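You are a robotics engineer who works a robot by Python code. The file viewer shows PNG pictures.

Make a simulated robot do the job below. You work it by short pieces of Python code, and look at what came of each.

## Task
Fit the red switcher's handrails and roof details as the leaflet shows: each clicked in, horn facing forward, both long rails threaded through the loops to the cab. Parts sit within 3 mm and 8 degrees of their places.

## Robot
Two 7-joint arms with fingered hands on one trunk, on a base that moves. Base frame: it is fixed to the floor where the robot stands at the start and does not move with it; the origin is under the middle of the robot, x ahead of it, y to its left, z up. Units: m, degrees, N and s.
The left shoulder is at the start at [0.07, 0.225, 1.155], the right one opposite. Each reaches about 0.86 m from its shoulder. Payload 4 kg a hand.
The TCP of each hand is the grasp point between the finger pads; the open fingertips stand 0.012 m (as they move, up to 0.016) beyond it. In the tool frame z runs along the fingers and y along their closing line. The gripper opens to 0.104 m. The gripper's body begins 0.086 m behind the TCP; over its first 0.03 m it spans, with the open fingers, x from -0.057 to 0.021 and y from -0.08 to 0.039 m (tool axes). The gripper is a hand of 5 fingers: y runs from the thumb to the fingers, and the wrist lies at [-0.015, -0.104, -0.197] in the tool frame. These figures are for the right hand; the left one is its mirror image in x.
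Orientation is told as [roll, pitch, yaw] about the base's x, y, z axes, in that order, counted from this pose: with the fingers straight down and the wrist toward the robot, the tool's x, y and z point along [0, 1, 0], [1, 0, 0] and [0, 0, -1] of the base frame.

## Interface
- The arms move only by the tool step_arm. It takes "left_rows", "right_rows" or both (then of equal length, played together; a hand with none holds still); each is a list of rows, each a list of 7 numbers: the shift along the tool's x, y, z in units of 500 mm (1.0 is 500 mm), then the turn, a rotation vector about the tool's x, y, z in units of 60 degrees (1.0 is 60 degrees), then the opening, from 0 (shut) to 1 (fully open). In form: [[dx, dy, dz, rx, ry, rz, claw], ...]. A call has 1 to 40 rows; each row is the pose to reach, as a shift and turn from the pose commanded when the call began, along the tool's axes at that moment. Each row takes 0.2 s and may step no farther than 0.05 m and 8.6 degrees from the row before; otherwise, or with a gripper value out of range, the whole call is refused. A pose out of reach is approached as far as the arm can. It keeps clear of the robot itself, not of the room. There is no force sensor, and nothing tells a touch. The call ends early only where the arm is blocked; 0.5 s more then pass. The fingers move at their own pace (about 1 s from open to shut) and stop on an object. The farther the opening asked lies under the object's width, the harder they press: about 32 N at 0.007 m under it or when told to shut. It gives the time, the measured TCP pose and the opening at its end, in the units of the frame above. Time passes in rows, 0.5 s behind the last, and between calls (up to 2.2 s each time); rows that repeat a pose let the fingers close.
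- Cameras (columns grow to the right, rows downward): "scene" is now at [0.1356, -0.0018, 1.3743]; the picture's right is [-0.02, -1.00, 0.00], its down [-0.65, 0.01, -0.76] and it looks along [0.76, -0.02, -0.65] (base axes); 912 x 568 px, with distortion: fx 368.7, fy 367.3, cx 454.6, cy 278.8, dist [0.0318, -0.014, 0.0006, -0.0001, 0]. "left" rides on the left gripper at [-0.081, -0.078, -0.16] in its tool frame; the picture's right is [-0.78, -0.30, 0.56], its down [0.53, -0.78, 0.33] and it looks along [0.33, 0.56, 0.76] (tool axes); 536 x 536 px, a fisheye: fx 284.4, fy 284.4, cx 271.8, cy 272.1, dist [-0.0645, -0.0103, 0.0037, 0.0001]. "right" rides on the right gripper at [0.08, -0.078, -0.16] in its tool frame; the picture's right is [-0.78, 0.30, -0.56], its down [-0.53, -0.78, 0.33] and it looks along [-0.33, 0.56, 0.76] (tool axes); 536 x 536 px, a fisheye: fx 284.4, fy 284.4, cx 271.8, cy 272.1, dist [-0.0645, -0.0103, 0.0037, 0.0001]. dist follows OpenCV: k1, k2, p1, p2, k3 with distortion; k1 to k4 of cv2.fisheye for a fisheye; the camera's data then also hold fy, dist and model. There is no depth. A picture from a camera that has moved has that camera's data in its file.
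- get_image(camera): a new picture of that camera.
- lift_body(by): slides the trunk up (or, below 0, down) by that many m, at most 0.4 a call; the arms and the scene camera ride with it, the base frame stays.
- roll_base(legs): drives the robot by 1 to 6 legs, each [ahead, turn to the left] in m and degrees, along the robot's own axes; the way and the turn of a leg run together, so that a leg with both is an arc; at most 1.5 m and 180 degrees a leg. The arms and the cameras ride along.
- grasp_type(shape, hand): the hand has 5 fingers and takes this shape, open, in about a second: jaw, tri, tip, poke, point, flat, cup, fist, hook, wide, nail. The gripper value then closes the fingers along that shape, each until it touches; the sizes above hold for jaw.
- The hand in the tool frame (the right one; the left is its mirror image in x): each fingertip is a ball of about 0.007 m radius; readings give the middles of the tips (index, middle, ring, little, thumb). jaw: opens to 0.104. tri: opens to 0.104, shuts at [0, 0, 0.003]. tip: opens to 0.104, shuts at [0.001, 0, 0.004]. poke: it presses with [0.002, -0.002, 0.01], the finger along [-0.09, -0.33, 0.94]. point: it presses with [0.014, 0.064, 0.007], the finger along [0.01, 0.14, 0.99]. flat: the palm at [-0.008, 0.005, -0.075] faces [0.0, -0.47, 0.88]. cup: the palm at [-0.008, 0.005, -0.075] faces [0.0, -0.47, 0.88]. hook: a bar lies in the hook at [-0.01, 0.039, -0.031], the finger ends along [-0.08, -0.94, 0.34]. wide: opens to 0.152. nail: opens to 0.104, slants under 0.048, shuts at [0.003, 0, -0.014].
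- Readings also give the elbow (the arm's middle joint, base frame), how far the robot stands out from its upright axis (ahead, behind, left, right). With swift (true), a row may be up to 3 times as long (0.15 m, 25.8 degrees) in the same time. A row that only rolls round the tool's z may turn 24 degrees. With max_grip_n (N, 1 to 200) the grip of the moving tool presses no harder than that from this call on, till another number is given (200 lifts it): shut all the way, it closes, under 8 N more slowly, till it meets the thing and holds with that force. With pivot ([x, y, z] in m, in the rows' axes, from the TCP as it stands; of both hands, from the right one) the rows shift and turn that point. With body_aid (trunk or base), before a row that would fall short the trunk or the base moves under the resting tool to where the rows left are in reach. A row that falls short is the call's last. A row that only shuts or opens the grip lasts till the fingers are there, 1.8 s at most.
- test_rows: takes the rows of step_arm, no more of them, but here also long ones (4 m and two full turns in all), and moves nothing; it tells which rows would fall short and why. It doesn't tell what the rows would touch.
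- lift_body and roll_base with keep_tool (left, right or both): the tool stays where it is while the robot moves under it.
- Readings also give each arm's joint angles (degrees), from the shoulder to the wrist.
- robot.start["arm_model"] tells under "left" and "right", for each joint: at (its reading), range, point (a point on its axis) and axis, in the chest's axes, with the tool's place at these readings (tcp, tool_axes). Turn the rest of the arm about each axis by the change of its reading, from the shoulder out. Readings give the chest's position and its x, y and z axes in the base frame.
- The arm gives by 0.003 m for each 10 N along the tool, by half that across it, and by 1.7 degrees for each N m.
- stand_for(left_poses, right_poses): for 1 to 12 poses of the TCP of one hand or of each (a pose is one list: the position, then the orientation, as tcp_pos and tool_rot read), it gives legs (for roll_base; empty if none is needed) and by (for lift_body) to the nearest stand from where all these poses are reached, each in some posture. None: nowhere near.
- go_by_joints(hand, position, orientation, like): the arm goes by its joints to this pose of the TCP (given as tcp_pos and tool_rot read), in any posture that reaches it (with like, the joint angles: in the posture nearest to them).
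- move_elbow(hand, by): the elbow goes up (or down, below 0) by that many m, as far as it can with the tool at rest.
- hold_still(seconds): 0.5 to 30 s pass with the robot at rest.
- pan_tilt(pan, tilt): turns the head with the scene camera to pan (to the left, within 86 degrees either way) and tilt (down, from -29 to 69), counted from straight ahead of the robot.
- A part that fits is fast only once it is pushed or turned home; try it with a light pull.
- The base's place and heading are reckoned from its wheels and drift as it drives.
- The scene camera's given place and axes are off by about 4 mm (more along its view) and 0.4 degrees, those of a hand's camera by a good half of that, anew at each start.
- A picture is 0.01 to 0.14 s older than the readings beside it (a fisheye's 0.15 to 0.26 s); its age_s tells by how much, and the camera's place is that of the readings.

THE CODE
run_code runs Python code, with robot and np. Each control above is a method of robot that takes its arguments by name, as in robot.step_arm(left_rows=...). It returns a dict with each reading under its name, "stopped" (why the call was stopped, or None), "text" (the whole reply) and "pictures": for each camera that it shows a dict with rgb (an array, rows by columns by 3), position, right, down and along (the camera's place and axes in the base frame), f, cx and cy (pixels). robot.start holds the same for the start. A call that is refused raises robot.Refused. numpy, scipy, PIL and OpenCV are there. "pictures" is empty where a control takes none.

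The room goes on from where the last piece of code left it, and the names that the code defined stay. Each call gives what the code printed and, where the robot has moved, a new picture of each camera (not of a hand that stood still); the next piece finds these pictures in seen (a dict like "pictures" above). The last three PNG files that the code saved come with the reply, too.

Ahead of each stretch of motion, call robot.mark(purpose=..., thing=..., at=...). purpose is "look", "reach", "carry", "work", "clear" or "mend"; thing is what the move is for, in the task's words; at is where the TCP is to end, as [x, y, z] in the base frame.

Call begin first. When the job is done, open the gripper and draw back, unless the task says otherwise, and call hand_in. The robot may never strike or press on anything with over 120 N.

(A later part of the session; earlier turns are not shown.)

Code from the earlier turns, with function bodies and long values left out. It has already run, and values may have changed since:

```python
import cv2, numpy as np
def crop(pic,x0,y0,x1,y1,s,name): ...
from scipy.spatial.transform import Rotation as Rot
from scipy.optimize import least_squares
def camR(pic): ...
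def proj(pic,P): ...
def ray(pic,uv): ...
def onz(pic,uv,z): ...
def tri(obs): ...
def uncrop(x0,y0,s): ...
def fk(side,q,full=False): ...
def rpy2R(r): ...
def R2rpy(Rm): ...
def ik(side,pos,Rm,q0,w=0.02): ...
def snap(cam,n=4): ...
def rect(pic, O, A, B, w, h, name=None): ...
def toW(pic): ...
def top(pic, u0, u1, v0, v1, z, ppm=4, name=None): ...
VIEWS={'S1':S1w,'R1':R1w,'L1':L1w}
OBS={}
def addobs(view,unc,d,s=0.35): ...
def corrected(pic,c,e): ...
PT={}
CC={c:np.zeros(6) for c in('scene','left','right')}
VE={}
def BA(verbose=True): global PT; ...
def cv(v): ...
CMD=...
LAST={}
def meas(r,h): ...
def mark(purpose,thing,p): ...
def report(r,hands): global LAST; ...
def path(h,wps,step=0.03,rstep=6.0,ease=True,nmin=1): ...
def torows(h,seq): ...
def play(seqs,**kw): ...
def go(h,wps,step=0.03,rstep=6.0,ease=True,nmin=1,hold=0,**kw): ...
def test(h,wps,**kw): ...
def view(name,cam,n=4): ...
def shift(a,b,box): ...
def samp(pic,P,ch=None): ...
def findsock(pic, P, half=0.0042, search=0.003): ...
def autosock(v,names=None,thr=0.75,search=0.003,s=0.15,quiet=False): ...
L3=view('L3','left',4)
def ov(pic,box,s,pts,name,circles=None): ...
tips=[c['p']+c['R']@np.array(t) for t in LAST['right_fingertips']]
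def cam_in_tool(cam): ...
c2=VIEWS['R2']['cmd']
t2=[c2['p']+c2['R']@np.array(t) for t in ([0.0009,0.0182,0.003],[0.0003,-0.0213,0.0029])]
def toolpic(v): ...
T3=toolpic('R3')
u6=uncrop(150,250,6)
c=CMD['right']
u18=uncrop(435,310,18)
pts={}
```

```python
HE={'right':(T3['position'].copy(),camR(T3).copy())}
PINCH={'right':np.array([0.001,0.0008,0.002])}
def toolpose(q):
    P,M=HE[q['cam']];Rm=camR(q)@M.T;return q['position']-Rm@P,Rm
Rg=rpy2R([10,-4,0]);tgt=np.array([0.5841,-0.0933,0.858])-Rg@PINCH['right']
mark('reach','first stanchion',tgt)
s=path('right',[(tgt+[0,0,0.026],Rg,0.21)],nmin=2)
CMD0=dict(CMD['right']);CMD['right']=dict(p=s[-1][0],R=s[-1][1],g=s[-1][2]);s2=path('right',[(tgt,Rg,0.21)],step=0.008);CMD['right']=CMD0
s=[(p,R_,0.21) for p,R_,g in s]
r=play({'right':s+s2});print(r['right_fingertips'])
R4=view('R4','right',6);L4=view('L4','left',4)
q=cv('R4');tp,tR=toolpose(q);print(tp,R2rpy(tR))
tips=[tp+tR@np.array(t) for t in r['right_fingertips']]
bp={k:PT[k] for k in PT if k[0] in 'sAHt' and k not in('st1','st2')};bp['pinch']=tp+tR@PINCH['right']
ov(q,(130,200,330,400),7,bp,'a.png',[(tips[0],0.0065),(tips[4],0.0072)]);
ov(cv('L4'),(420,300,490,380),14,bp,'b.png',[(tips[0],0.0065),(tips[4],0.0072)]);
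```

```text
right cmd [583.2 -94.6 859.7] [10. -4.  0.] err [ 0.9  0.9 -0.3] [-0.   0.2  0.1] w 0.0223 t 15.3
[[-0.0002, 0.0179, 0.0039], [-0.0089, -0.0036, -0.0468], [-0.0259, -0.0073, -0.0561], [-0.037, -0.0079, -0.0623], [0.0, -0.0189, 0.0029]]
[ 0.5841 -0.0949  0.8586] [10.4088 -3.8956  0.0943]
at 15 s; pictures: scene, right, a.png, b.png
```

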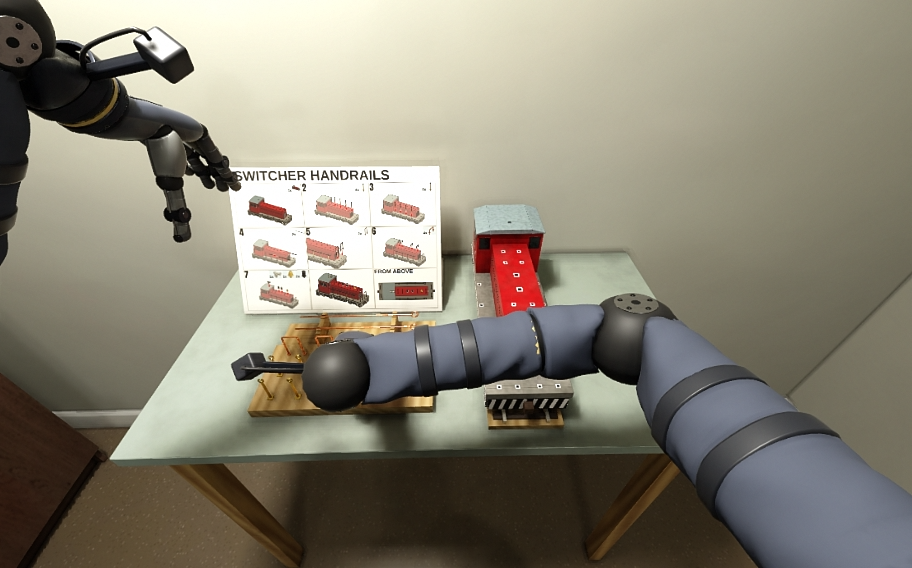

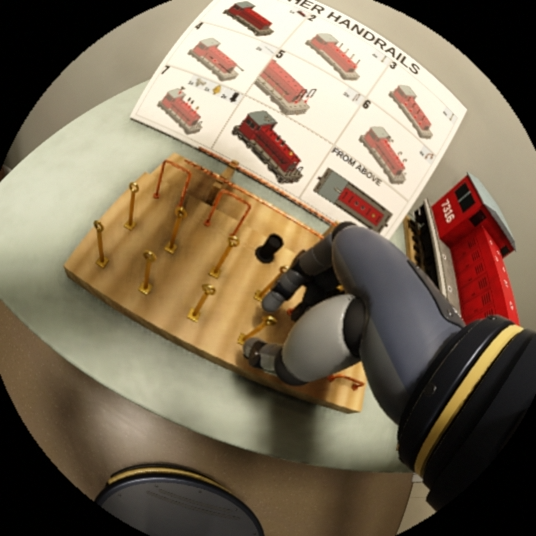

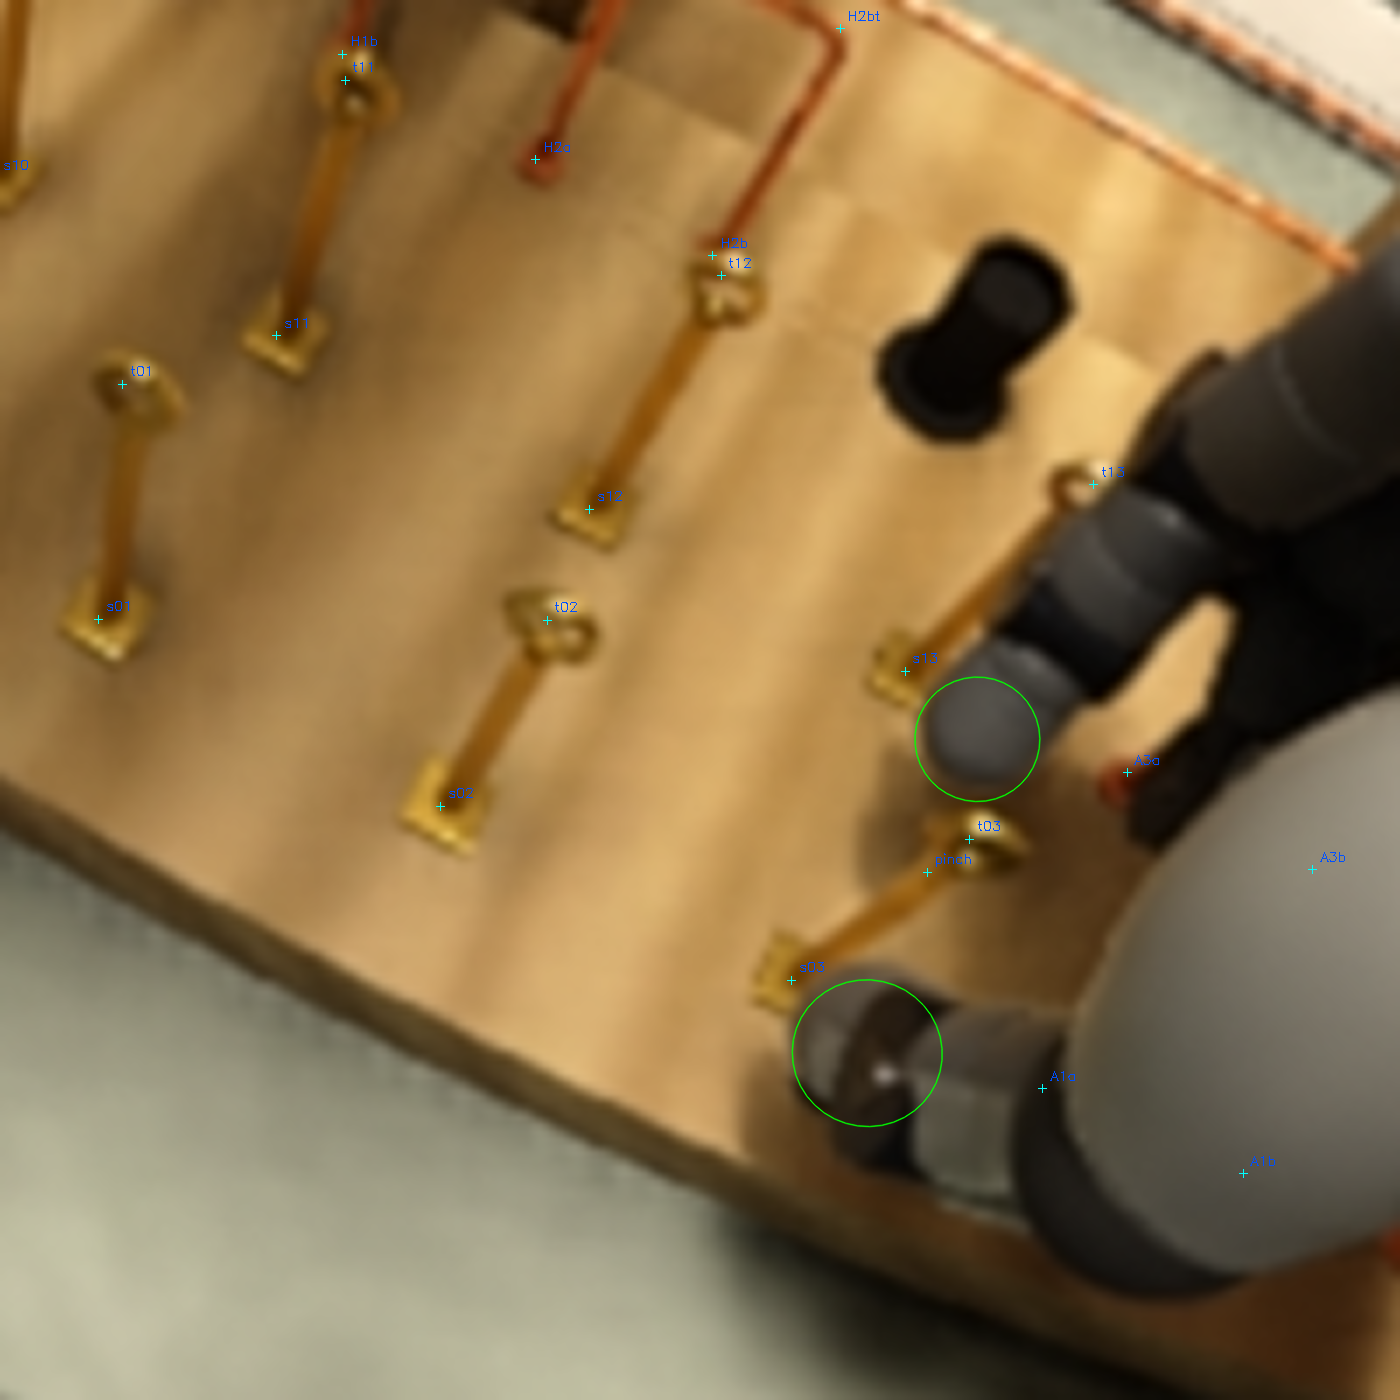

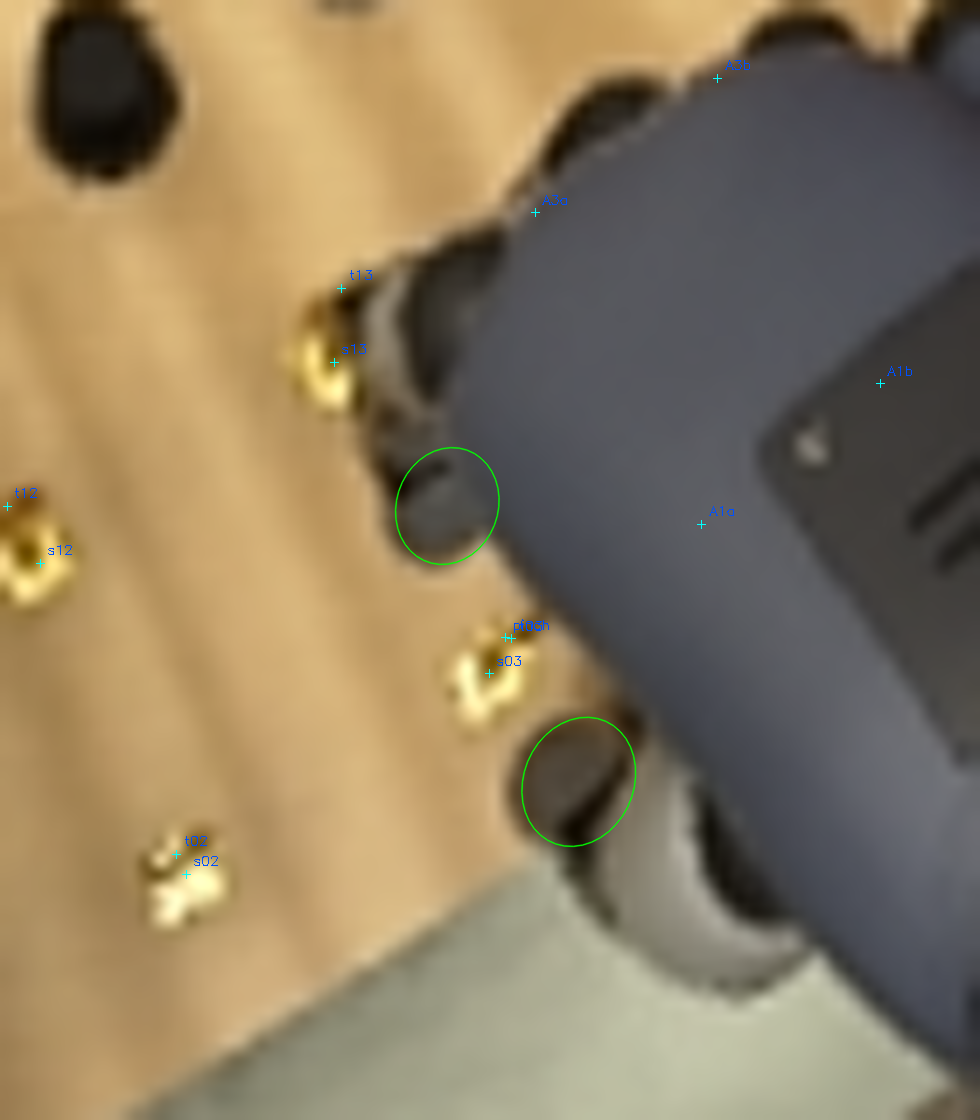

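```python
addobs('R4',uncrop(130,200,7),dict(s01=(106,616),s02=(447,806),s11=(287,335),s12=(595,508),s03=(797,977),t01=(138,390),t02=(551,627),t11=(356,92),t12=(727,290),t03=(975,843),H2a=(541,163),H2bt=(840,45),k1top=(1019,291)),0.3)
autosock('R4',['L1','L2','g1a','g2a','st1','st2'],thr=0.8)
BA()
q=cv('R4');tp,tR=toolpose(q);print('tool',tp,R2rpy(tR),'pinch',tp+tR@PINCH['right'],'post',PT['s03'],PT['t03'])
for v in ('R2','R3','R4'): t=toolpic(v);print(v,t['position'],np.degrees(Rot.from_matrix(HE['right'][1].T@camR(t)).as_rotvec()))
```

```text
R4 [L1:0.68] [L2:0.45] [g1a:0.51] [g2a:0.53] [st1:0.40] [st2:0.49]
scene [ 0.12 -0.29  0.25] [1.7 2.5 2.8]
left [ 0.04 -0.07 -0.02] [-1.4  0.   1.1]
right [0.01 0.35 0.05] [ 0.9  0.4 -0.4]
L1 rms 0.22 dpose [-0.03 -0.   -0.02] [-0.4  0.7  0.2] []
L2 rms 0.05 dpose [ 0. -0. -0.] [ 0.2 -0.   0.1] []
L3 rms 0.23 dpose [ 0.03 -0.    0.03] [ 0.4 -0.2 -0.2] []
R1 rms 0.2 dpose [ 0.02 -0.02 -0.01] [ 0.4  0.7 -0.7] [('hBL', array([0.1, 0.9]))]
R2 rms 0.21 dpose [-0.01  0.05  0.01] [-0.  -1.6  1. ] []
R3 rms 0.24 dpose [-0.    0.    0.03] [ 0.3 -0.3 -1.3] []
R4 rms 0.17 dpose [-0.   -0.   -0.03] [-0.8  0.6  1.2] []
S1 rms 0.19 dpose [ 0.   -0.01 -0.  ] [ 0.  -0.1 -0.2] []
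S2 rms 0.06 dpose [-0.    0.    0.02] [ 0.2 -0.  -0.1] []
S3 rms 0.06 dpose [ 0. -0. -0.] [-0.2  0.   0.1] []
tool [ 0.5833 -0.0944  0.8602] [10.3114 -3.9059  0.0996] pinch [ 0.5842 -0.093   0.8585] post [ 0.5846 -0.0938  0.8192] [ 0.5841 -0.0937  0.8683]
R2 [ 0.0793 -0.0777 -0.1611] [0.1126 0.0312 0.1927]
R3 [ 0.0814 -0.0769 -0.1607] [-0.0067  0.0843 -0.0127]
R4 [ 0.0809 -0.0769 -0.1622] [ 0.0542 -0.3333  0.0775]
at 15 s; pictures: none, as the robot has not moved
```

```python
c=CMD['right'];p=c['p']+[0,-0.0004,0]
r=play({'right':[(p,c['R'],0.0)]*3},max_grip_n=12);print(r['right_fingertips'])
R5=view('R5','right',6)
q=cv('R5');tp,tR=toolpose(q);print(tp,R2rpy(tR))
tips=[tp+tR@np.array(t) for t in r['right_fingertips']]
bp['pinch']=tp+tR@PINCH['right']
ov(q,(180,250,320,390),9,bp,'a.png',[(tips[0],0.0065),(tips[4],0.0072)]);
```

```text
right cmd [583.2 -95.  859.7] [10. -4.  0.] err [ 0.7  1.5 -0. ] [-0.   0.2  0.1] w 0.0 t 17.2
[[0.0025, 0.002, 0.0036], [-0.0089, -0.0037, -0.0559], [-0.0236, -0.0074, -0.0629], [-0.0358, -0.0073, -0.0694], [-0.0009, -0.005, 0.0018]]
[ 0.5839 -0.0947  0.8594] [10.3237 -3.9058  0.0899]
at 17 s; pictures: scene, right, a.png
```

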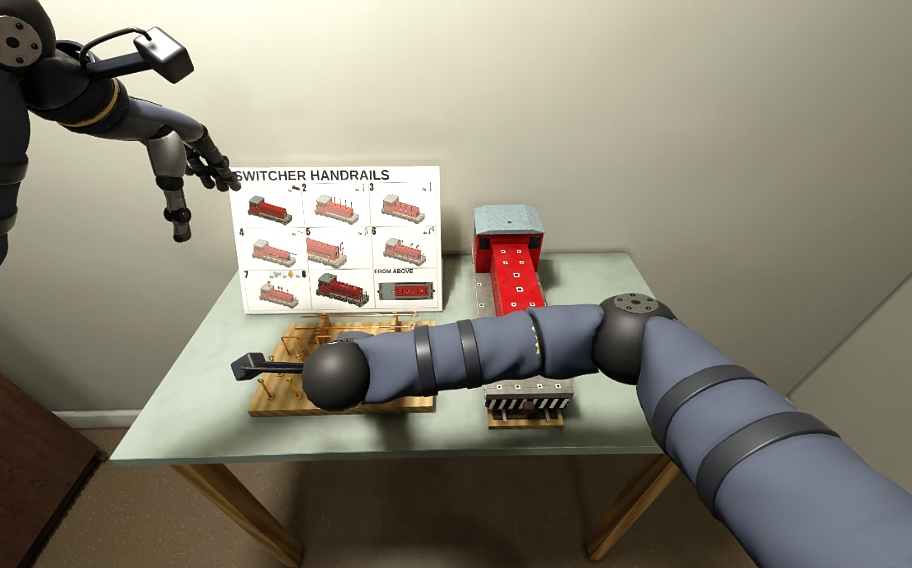

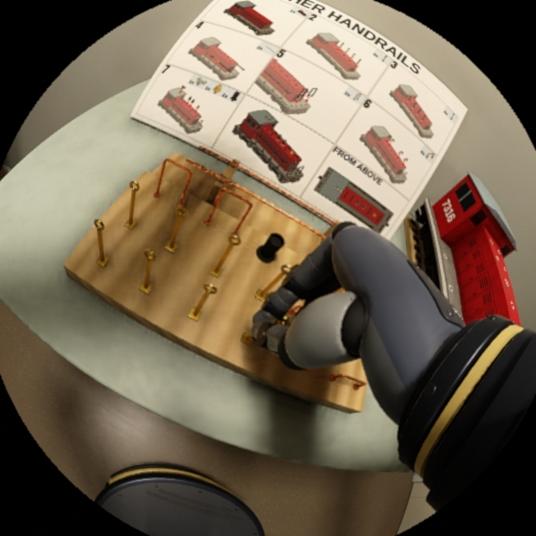

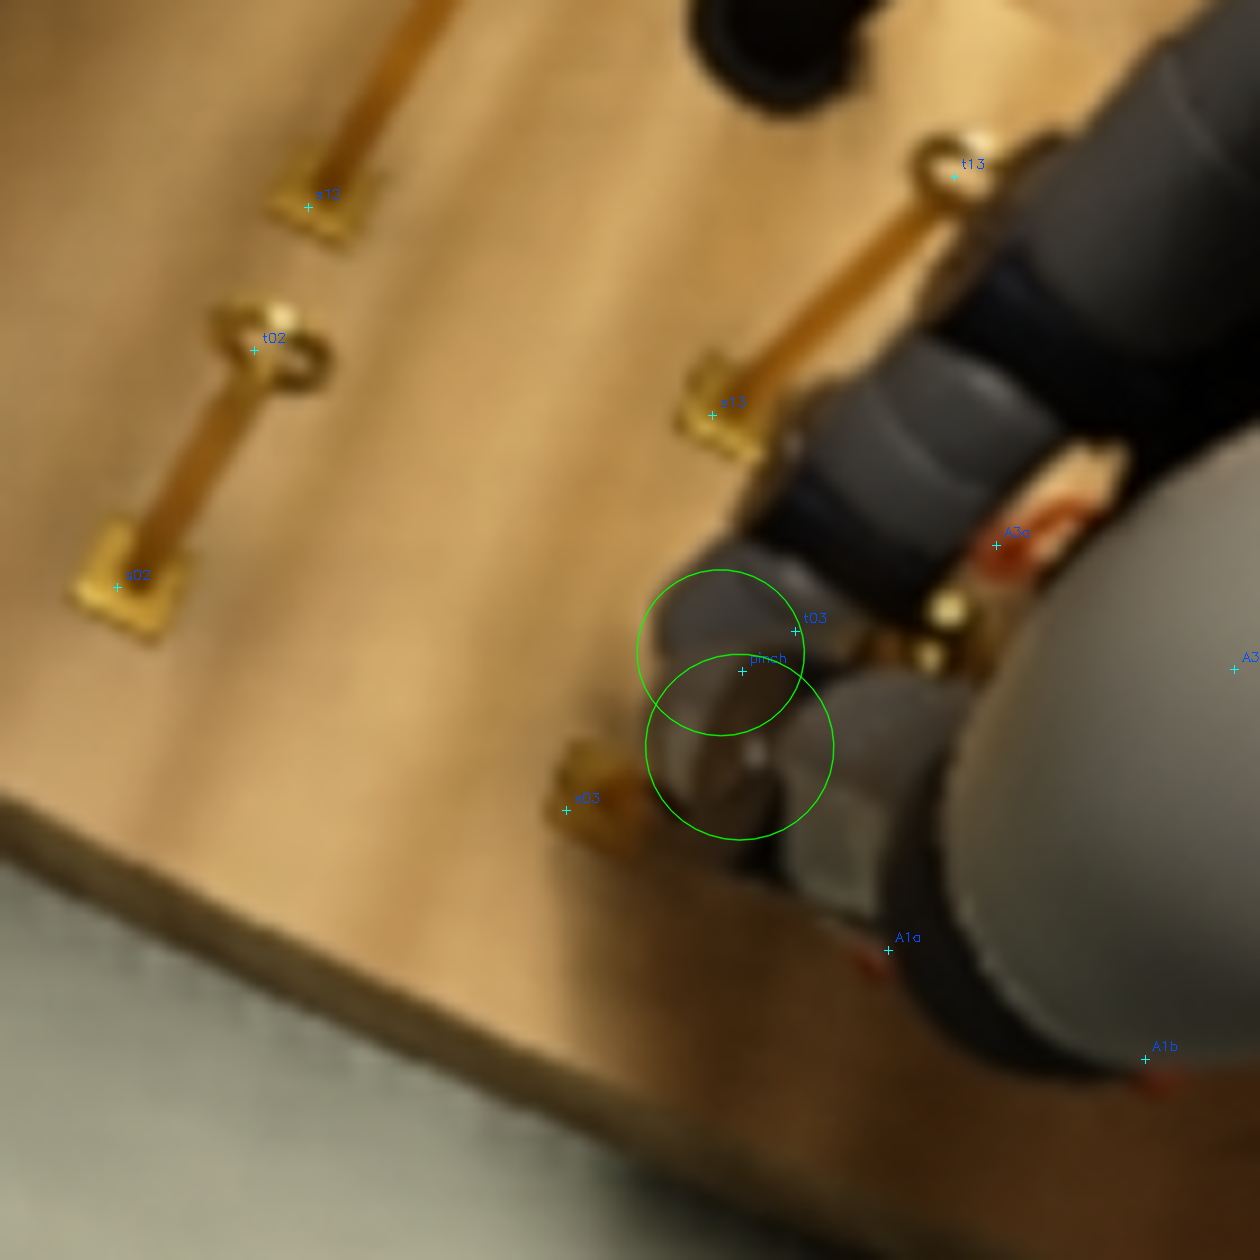

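```python
c=CMD['right'];mark('mend','first stanchion',c['p'])
r=play({'right':[(c['p'],c['R'],g) for g in (0.08,0.15,0.21)]});print(r['right_fingertips'])
R6=view('R6','right',6)
q=cv('R6');tp,tR=toolpose(q);print(tp,R2rpy(tR))
tips=[tp+tR@np.array(t) for t in r['right_fingertips']]
bp['pinch']=tp+tR@PINCH['right']
ov(q,(180,250,320,390),9,bp,'a.png',[(tips[0],0.0065),(tips[4],0.0072)]);
```

```text
right cmd [583.2 -95.  859.7] [10. -4.  0.] err [ 0.7  1.1 -0.1] [-0.   0.2  0.1] w 0.0213 t 19.1
[[-0.0003, 0.0181, 0.0037], [-0.0084, -0.0042, -0.0483], [-0.0246, -0.0065, -0.055], [-0.0364, -0.0075, -0.0621], [-0.0003, -0.0191, 0.0024]]
[ 0.5839 -0.095   0.8593] [10.3308 -3.9115  0.0824]
at 19 s; pictures: scene, right, a.png
```

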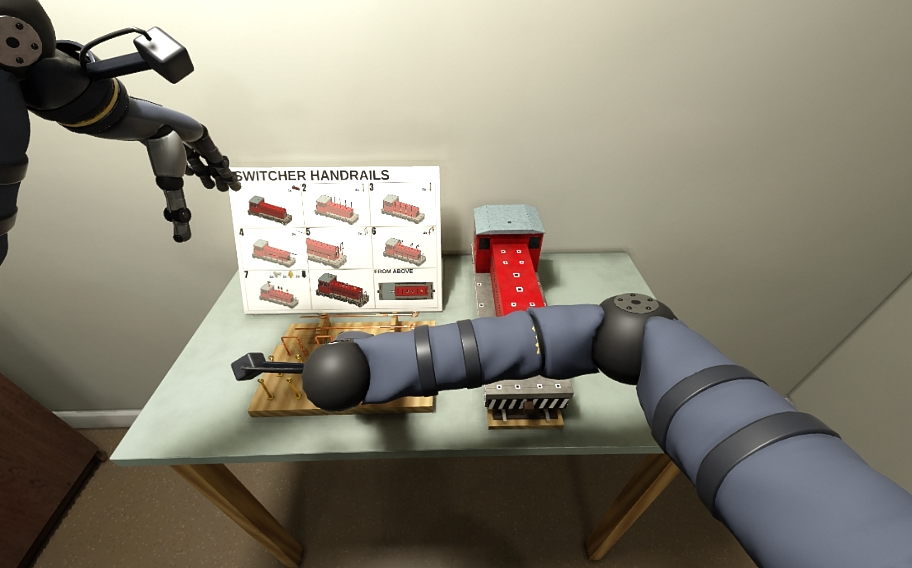

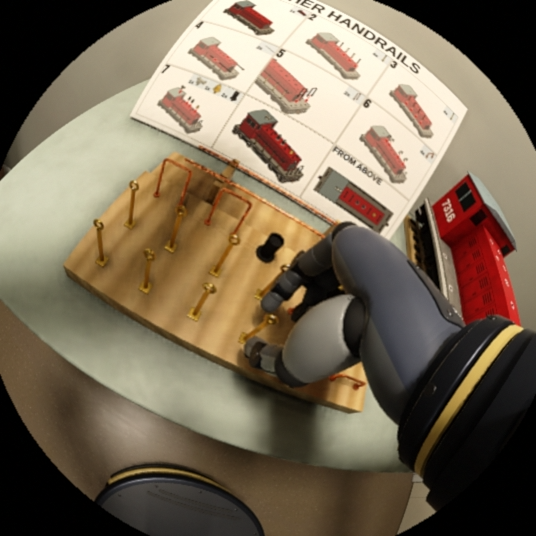

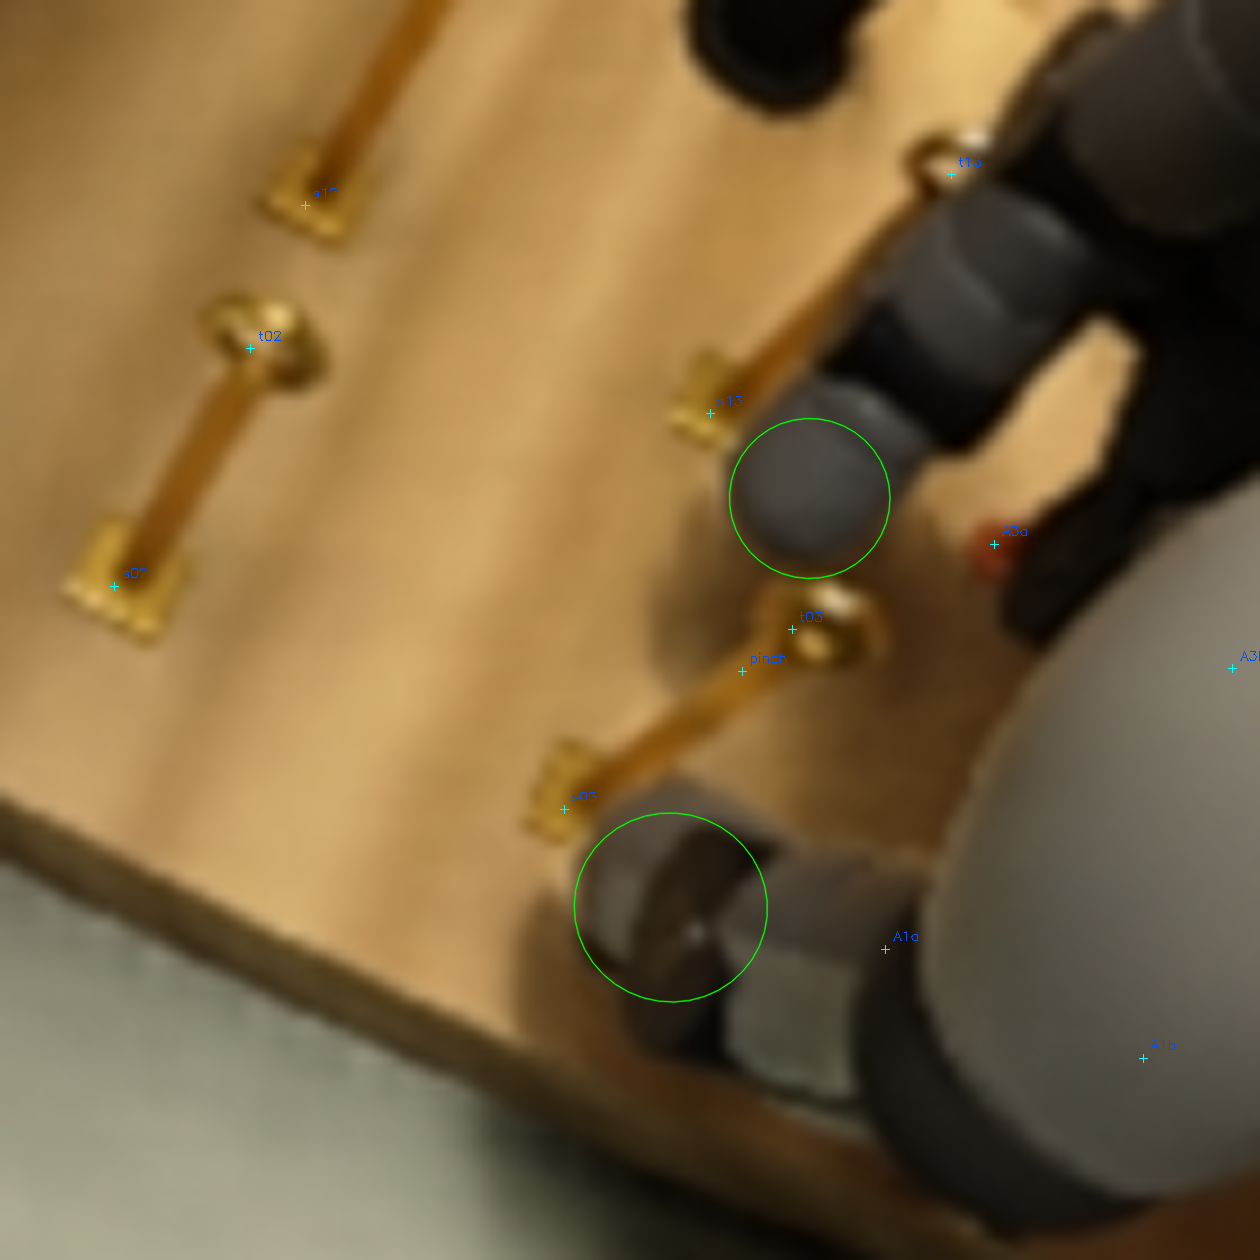

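```python
def setview(v,obs=None,unc=None,s=0.3,prior=(0.0008,0.06),quiet=False):
    """fit only this view's pose against the fixed points"""
    if obs: addobs(v,unc,obs,s)
    ks=[k for (w,k) in OBS if w==v and k in PT];uv=np.array([OBS[(v,k)][0] for k in ks]);sg=np.array([OBS[(v,k)][1] for k in ks]);P=np.array([PT[k] for k in ks])
    pic=VIEWS[v]
    def f(e): return np.r_[((proj(corrected(pic,CC[pic['cam']],e),P)-uv)/sg[:,None]).ravel(),e[:3]/np.radians(prior[1]),e[3:]/prior[0]]
    r=least_squares(f,np.zeros(6),x_scale=1e-3,loss='soft_l1',f_scale=2);VE[v]=r.x
    e=proj(cv(v),P)-uv
    if not quiet: print(v,'n',len(ks),'rms',np.sqrt((e**2).mean()).round(2),np.degrees(r.x[:3]).round(2),(r.x[3:]*1000).round(1))
u9=uncrop(180,250,9)
setview('R6',dict(s02=(127,582),t02=(264,342),s12=(316,200),t13=(955,168),k1b=(782,25)),u9)
q=cv('R6');tp,tR=toolpose(q);ring=onz(q,u9(820,625),0.8683)[0];print(tp,ring)
PINCH['right']=np.array([0.0005,0.0,0.0028])
c=CMD['right'];d=ring-(tp+tR@PINCH['right']);print(d)
p=c['p']+d;mark('mend','first stanchion, by its loop',p)
r=play({'right':[(c['p']+d*0.6,c['R'],0.21),(p,c['R'],0.21),(p,c['R'],0.21),(p,c['R'],0.0),(p,c['R'],0.0)]},max_grip_n=20);print(r['right_fingertips'])
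R7=view('R7','right',6)
q=cv('R7');tp,tR=toolpose(q);print(tp,R2rpy(tR))
tips=[tp+tR@np.array(t) for t in r['right_fingertips']]
bp['pinch']=tp+tR@PINCH['right']
ov(q,(180,250,320,390),9,bp,'a.png',[(tips[0],0.0065),(tips[4],0.0072)]);
```

```text
R6 n 4 rms 0.29 [0.01 0.   0.02] [-1.1  0.4  0.2]
[ 0.5828 -0.0947  0.8595] [ 0.5845 -0.0948  0.8683]
[ 0.0015 -0.0011  0.0115]
right cmd [584.7 -96.2 871.2] [10. -4.  0.] err [0.3 0.7 0.4] [0.1  0.2  0.11] w 0.0 t 21.5
[[0.0018, 0.0018, 0.0026], [-0.009, -0.0037, -0.0505], [-0.0254, -0.0065, -0.0591], [-0.035, -0.0076, -0.0649], [-0.0009, -0.0061, 0.0022]]
[ 0.5849 -0.0946  0.871 ] [10.3135 -3.9881  0.1063]
at 21 s; pictures: scene, right, a.png
```

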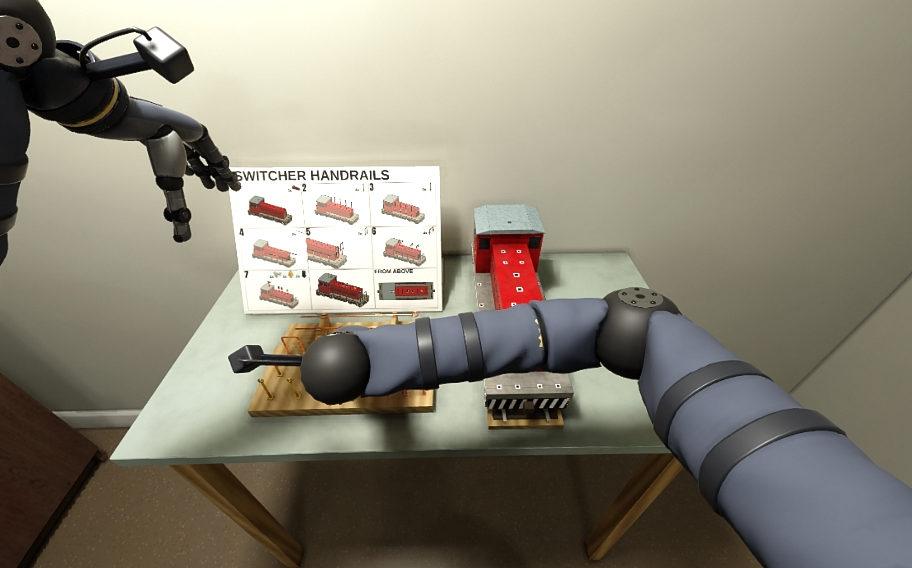

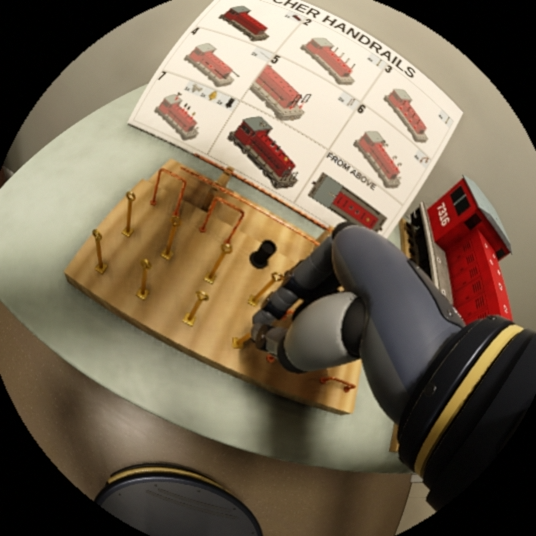

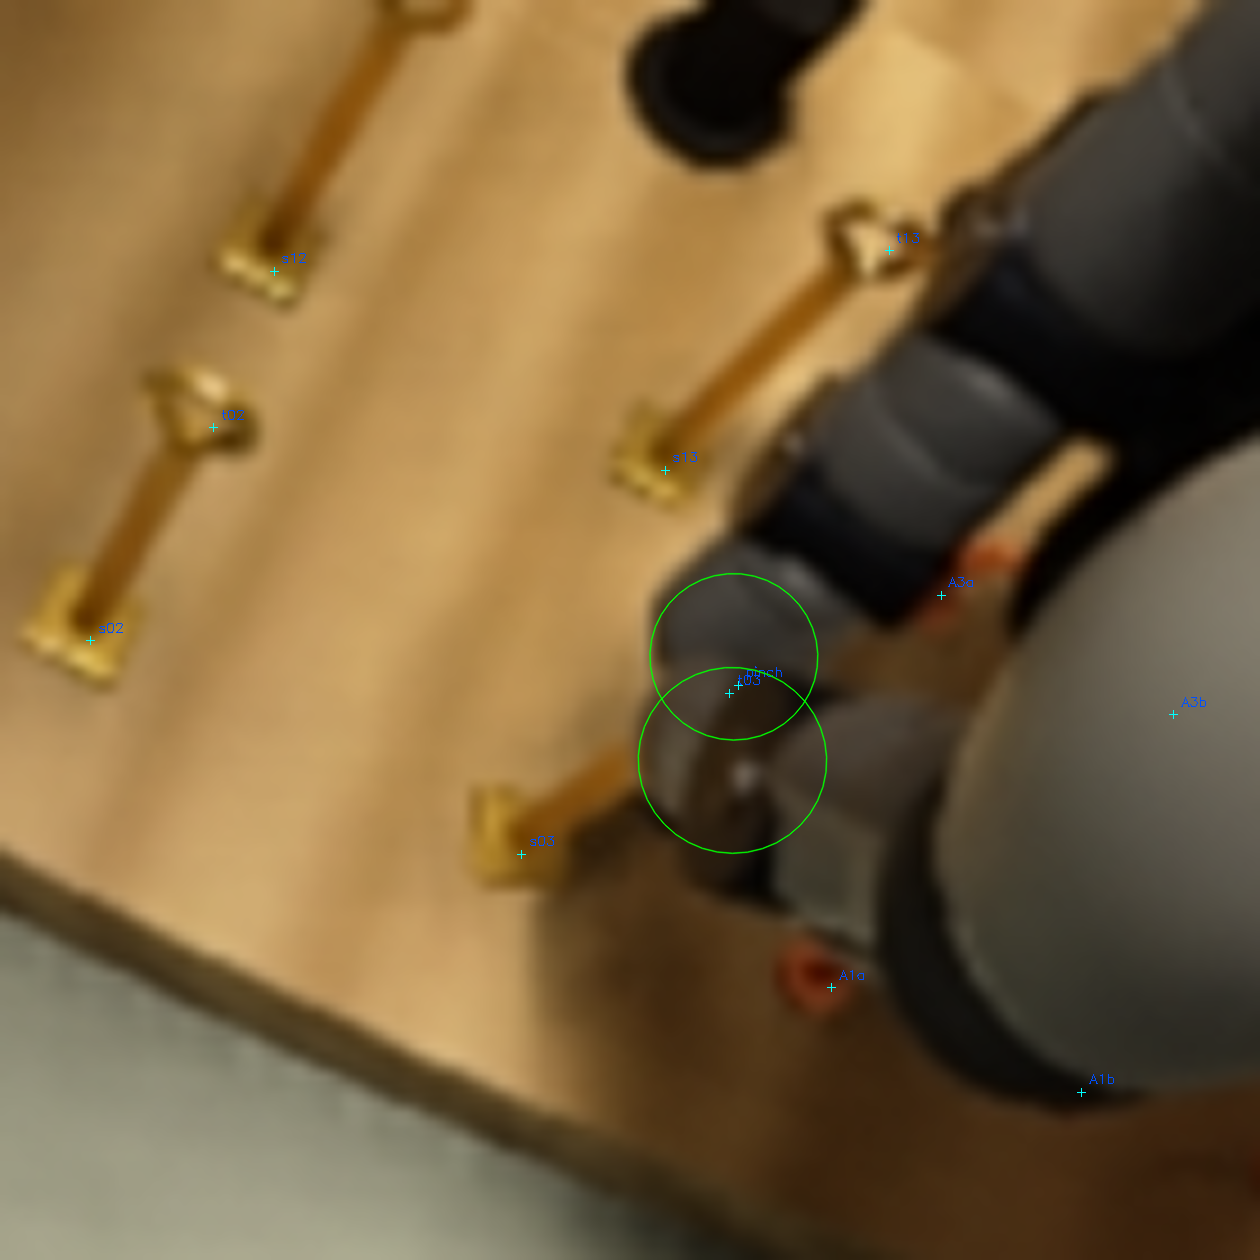

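```python
def Rz(a): return Rot.from_euler('z',a,degrees=True).as_matrix()
def about(h,pt_tool,Rnew,shift=(0,0,0)):
    c=CMD[h];P=c['p']+c['R']@pt_tool+np.array(shift);return P-Rnew@pt_tool
c=CMD['right'];Rn=Rz(-20)@c['R'];p=about('right',PINCH['right'],Rn,(0,0,0.004))
mark('carry','first stanchion',p)
r=go('right',[(p,Rn,0)],rstep=6);print(r['right_fingertips'])
R8=view('R8','right',6)
q=cv('R8');tp,tR=toolpose(q);print(tp,R2rpy(tR))
tips=[tp+tR@np.array(t) for t in r['right_fingertips']]
bp['pinch']=tp+tR@PINCH['right']
ov(q,(180,250,320,390),9,bp,'a.png',[(tips[0],0.0065),(tips[4],0.0072)]);
top(q,0.565,0.645,-0.115,-0.035,0.8196+0.004,12,'b.png');
```

```text
right cmd [584.4 -96.  875.2] [ 10.  -4. -20.] err [1.3 1.1 1.1] [0.07 0.19 0.1 ] w 0.0 t 23.0
[[0.0011, 0.0001, 0.0033], [-0.0084, -0.0018, -0.0586], [-0.0256, -0.0045, -0.0651], [-0.0369, -0.0041, -0.0711], [-0.0037, -0.0058, 0.0019]]
[ 0.5845 -0.0958  0.8741] [ 10.3252  -3.9167 -19.9714]
at 23 s; pictures: scene, right, a.png, b.png
```

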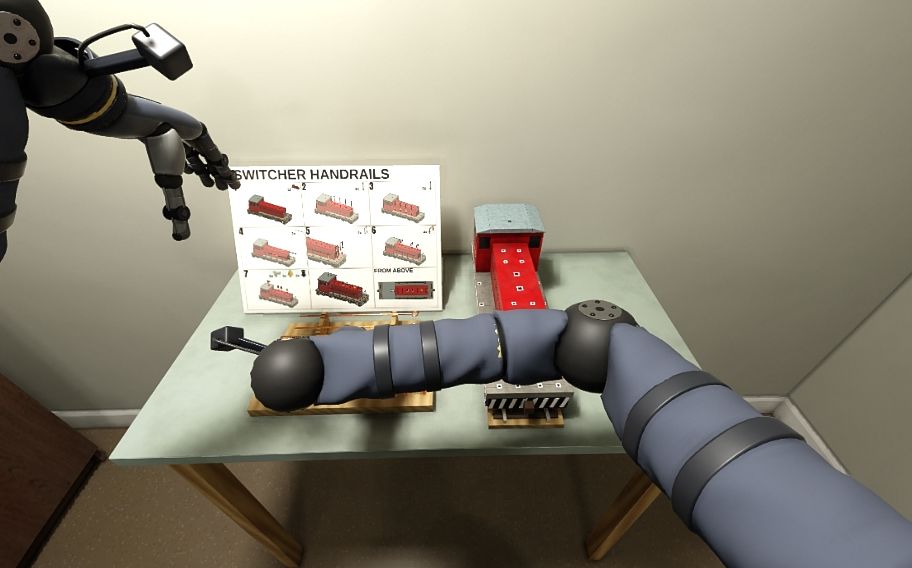

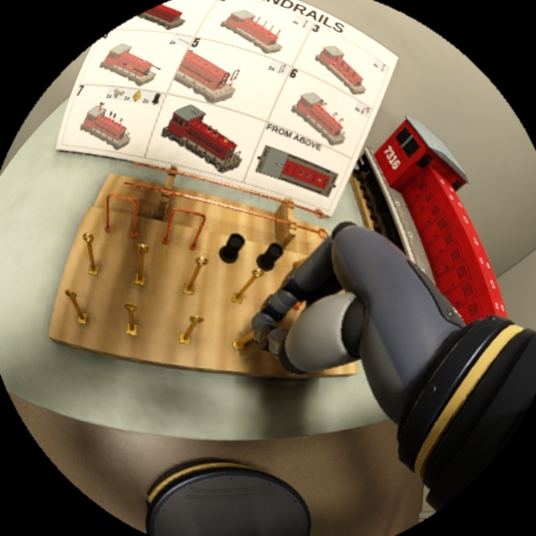

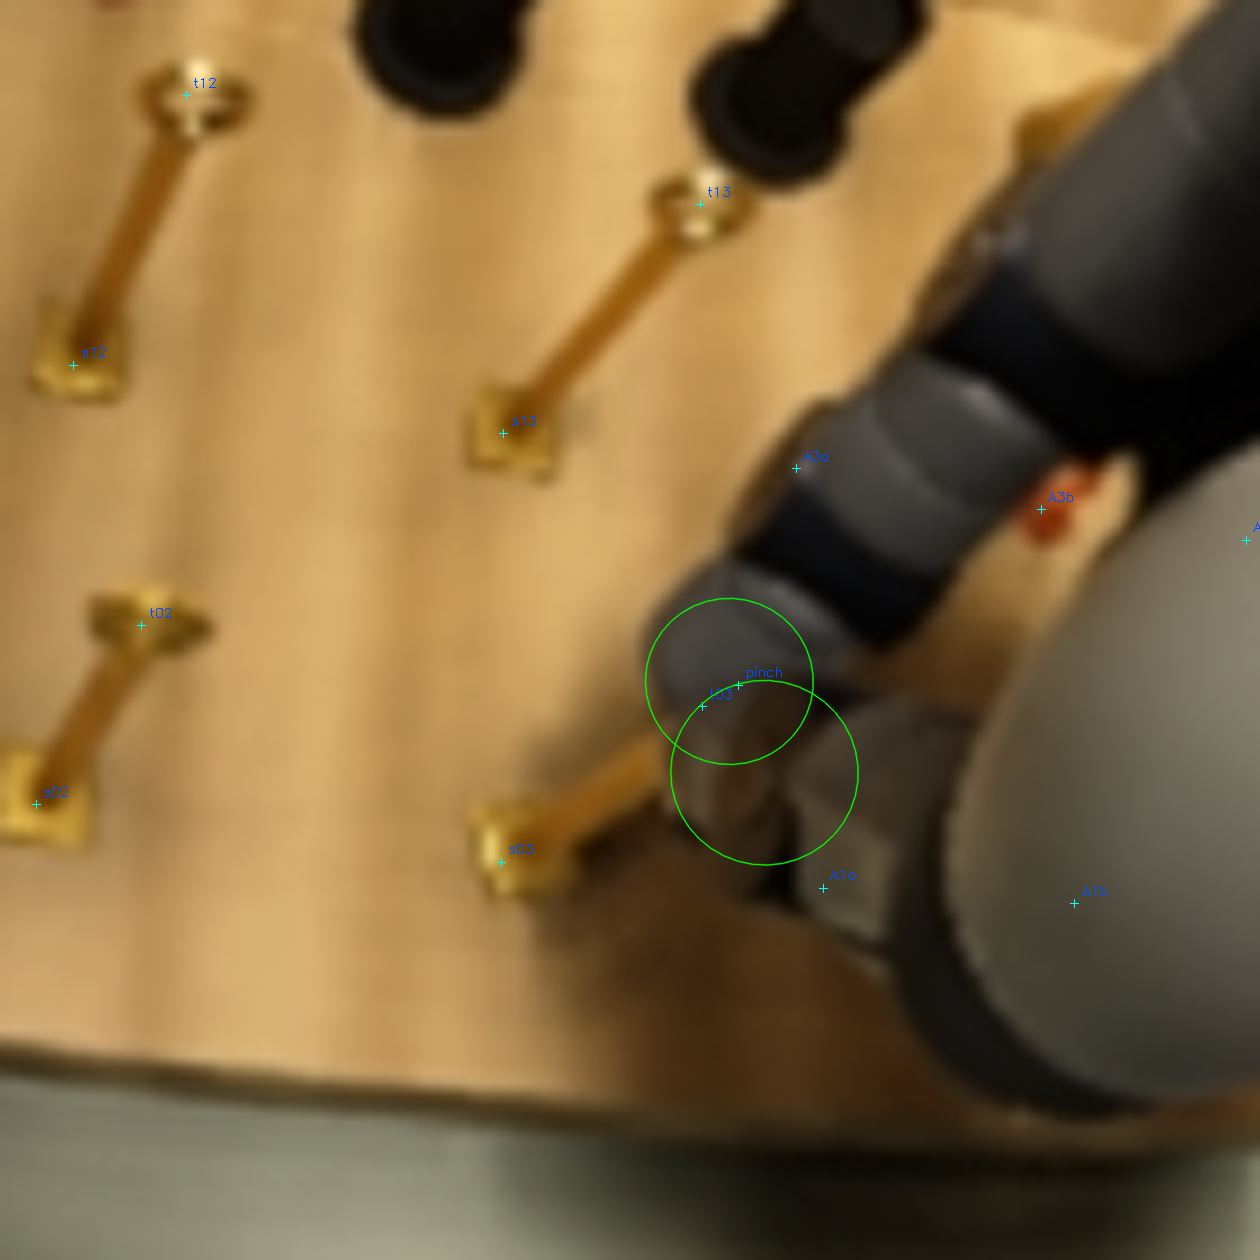

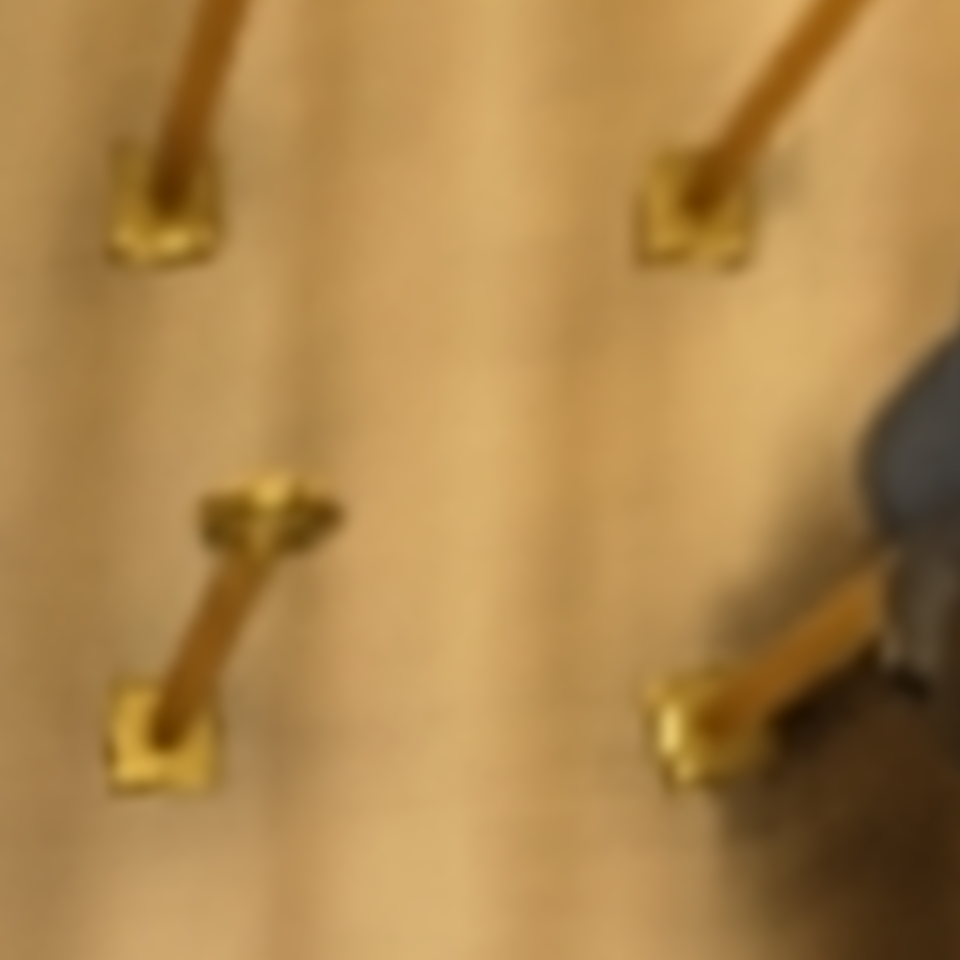

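```python
c=CMD['right'];Rn=Rz(14)@c['R'];p=about('right',PINCH['right'],Rn,(0,0,0.0))
mark('mend','first stanchion, straighten it in the pinch',p)
s=[(a,b,0.08) for a,b,g in path('right',[(p,Rn,0.08)],rstep=6)]
r=play({'right':s});print(r['right_fingertips'])
def look(v,h='right',box=(180,250,320,390),s=9,pts=None,n=5,name='a.png'):
    view(v,h,n);q=cv(v);tp,tR=toolpose(q)
    tips=[tp+tR@np.array(t) for t in LAST[h+'_fingertips']]
    d=dict(pts or {});d['pinch']=tp+tR@PINCH[h]
    ov(q,box,s,d,name,[(tips[0],0.0065),(tips[4],0.0072)]);return q
q=look('R9',pts=bp)
top(q,0.565,0.645,-0.115,-0.035,0.8196+0.004,12,'b.png');
```

```text
right cmd [584.6 -96.1 875.2] [10. -4. -6.] err [ 1.  -0.1 -0.2] [-0.18  0.22 -0.31] w 0.0068 t 24.2
[[0.0009, 0.0089, 0.0039], [-0.0083, -0.0033, -0.0562], [-0.0243, -0.0057, -0.0628], [-0.037, -0.0065, -0.0685], [-0.0022, -0.0116, 0.0029]]
at 24 s; pictures: scene, right, a.png, b.png
```

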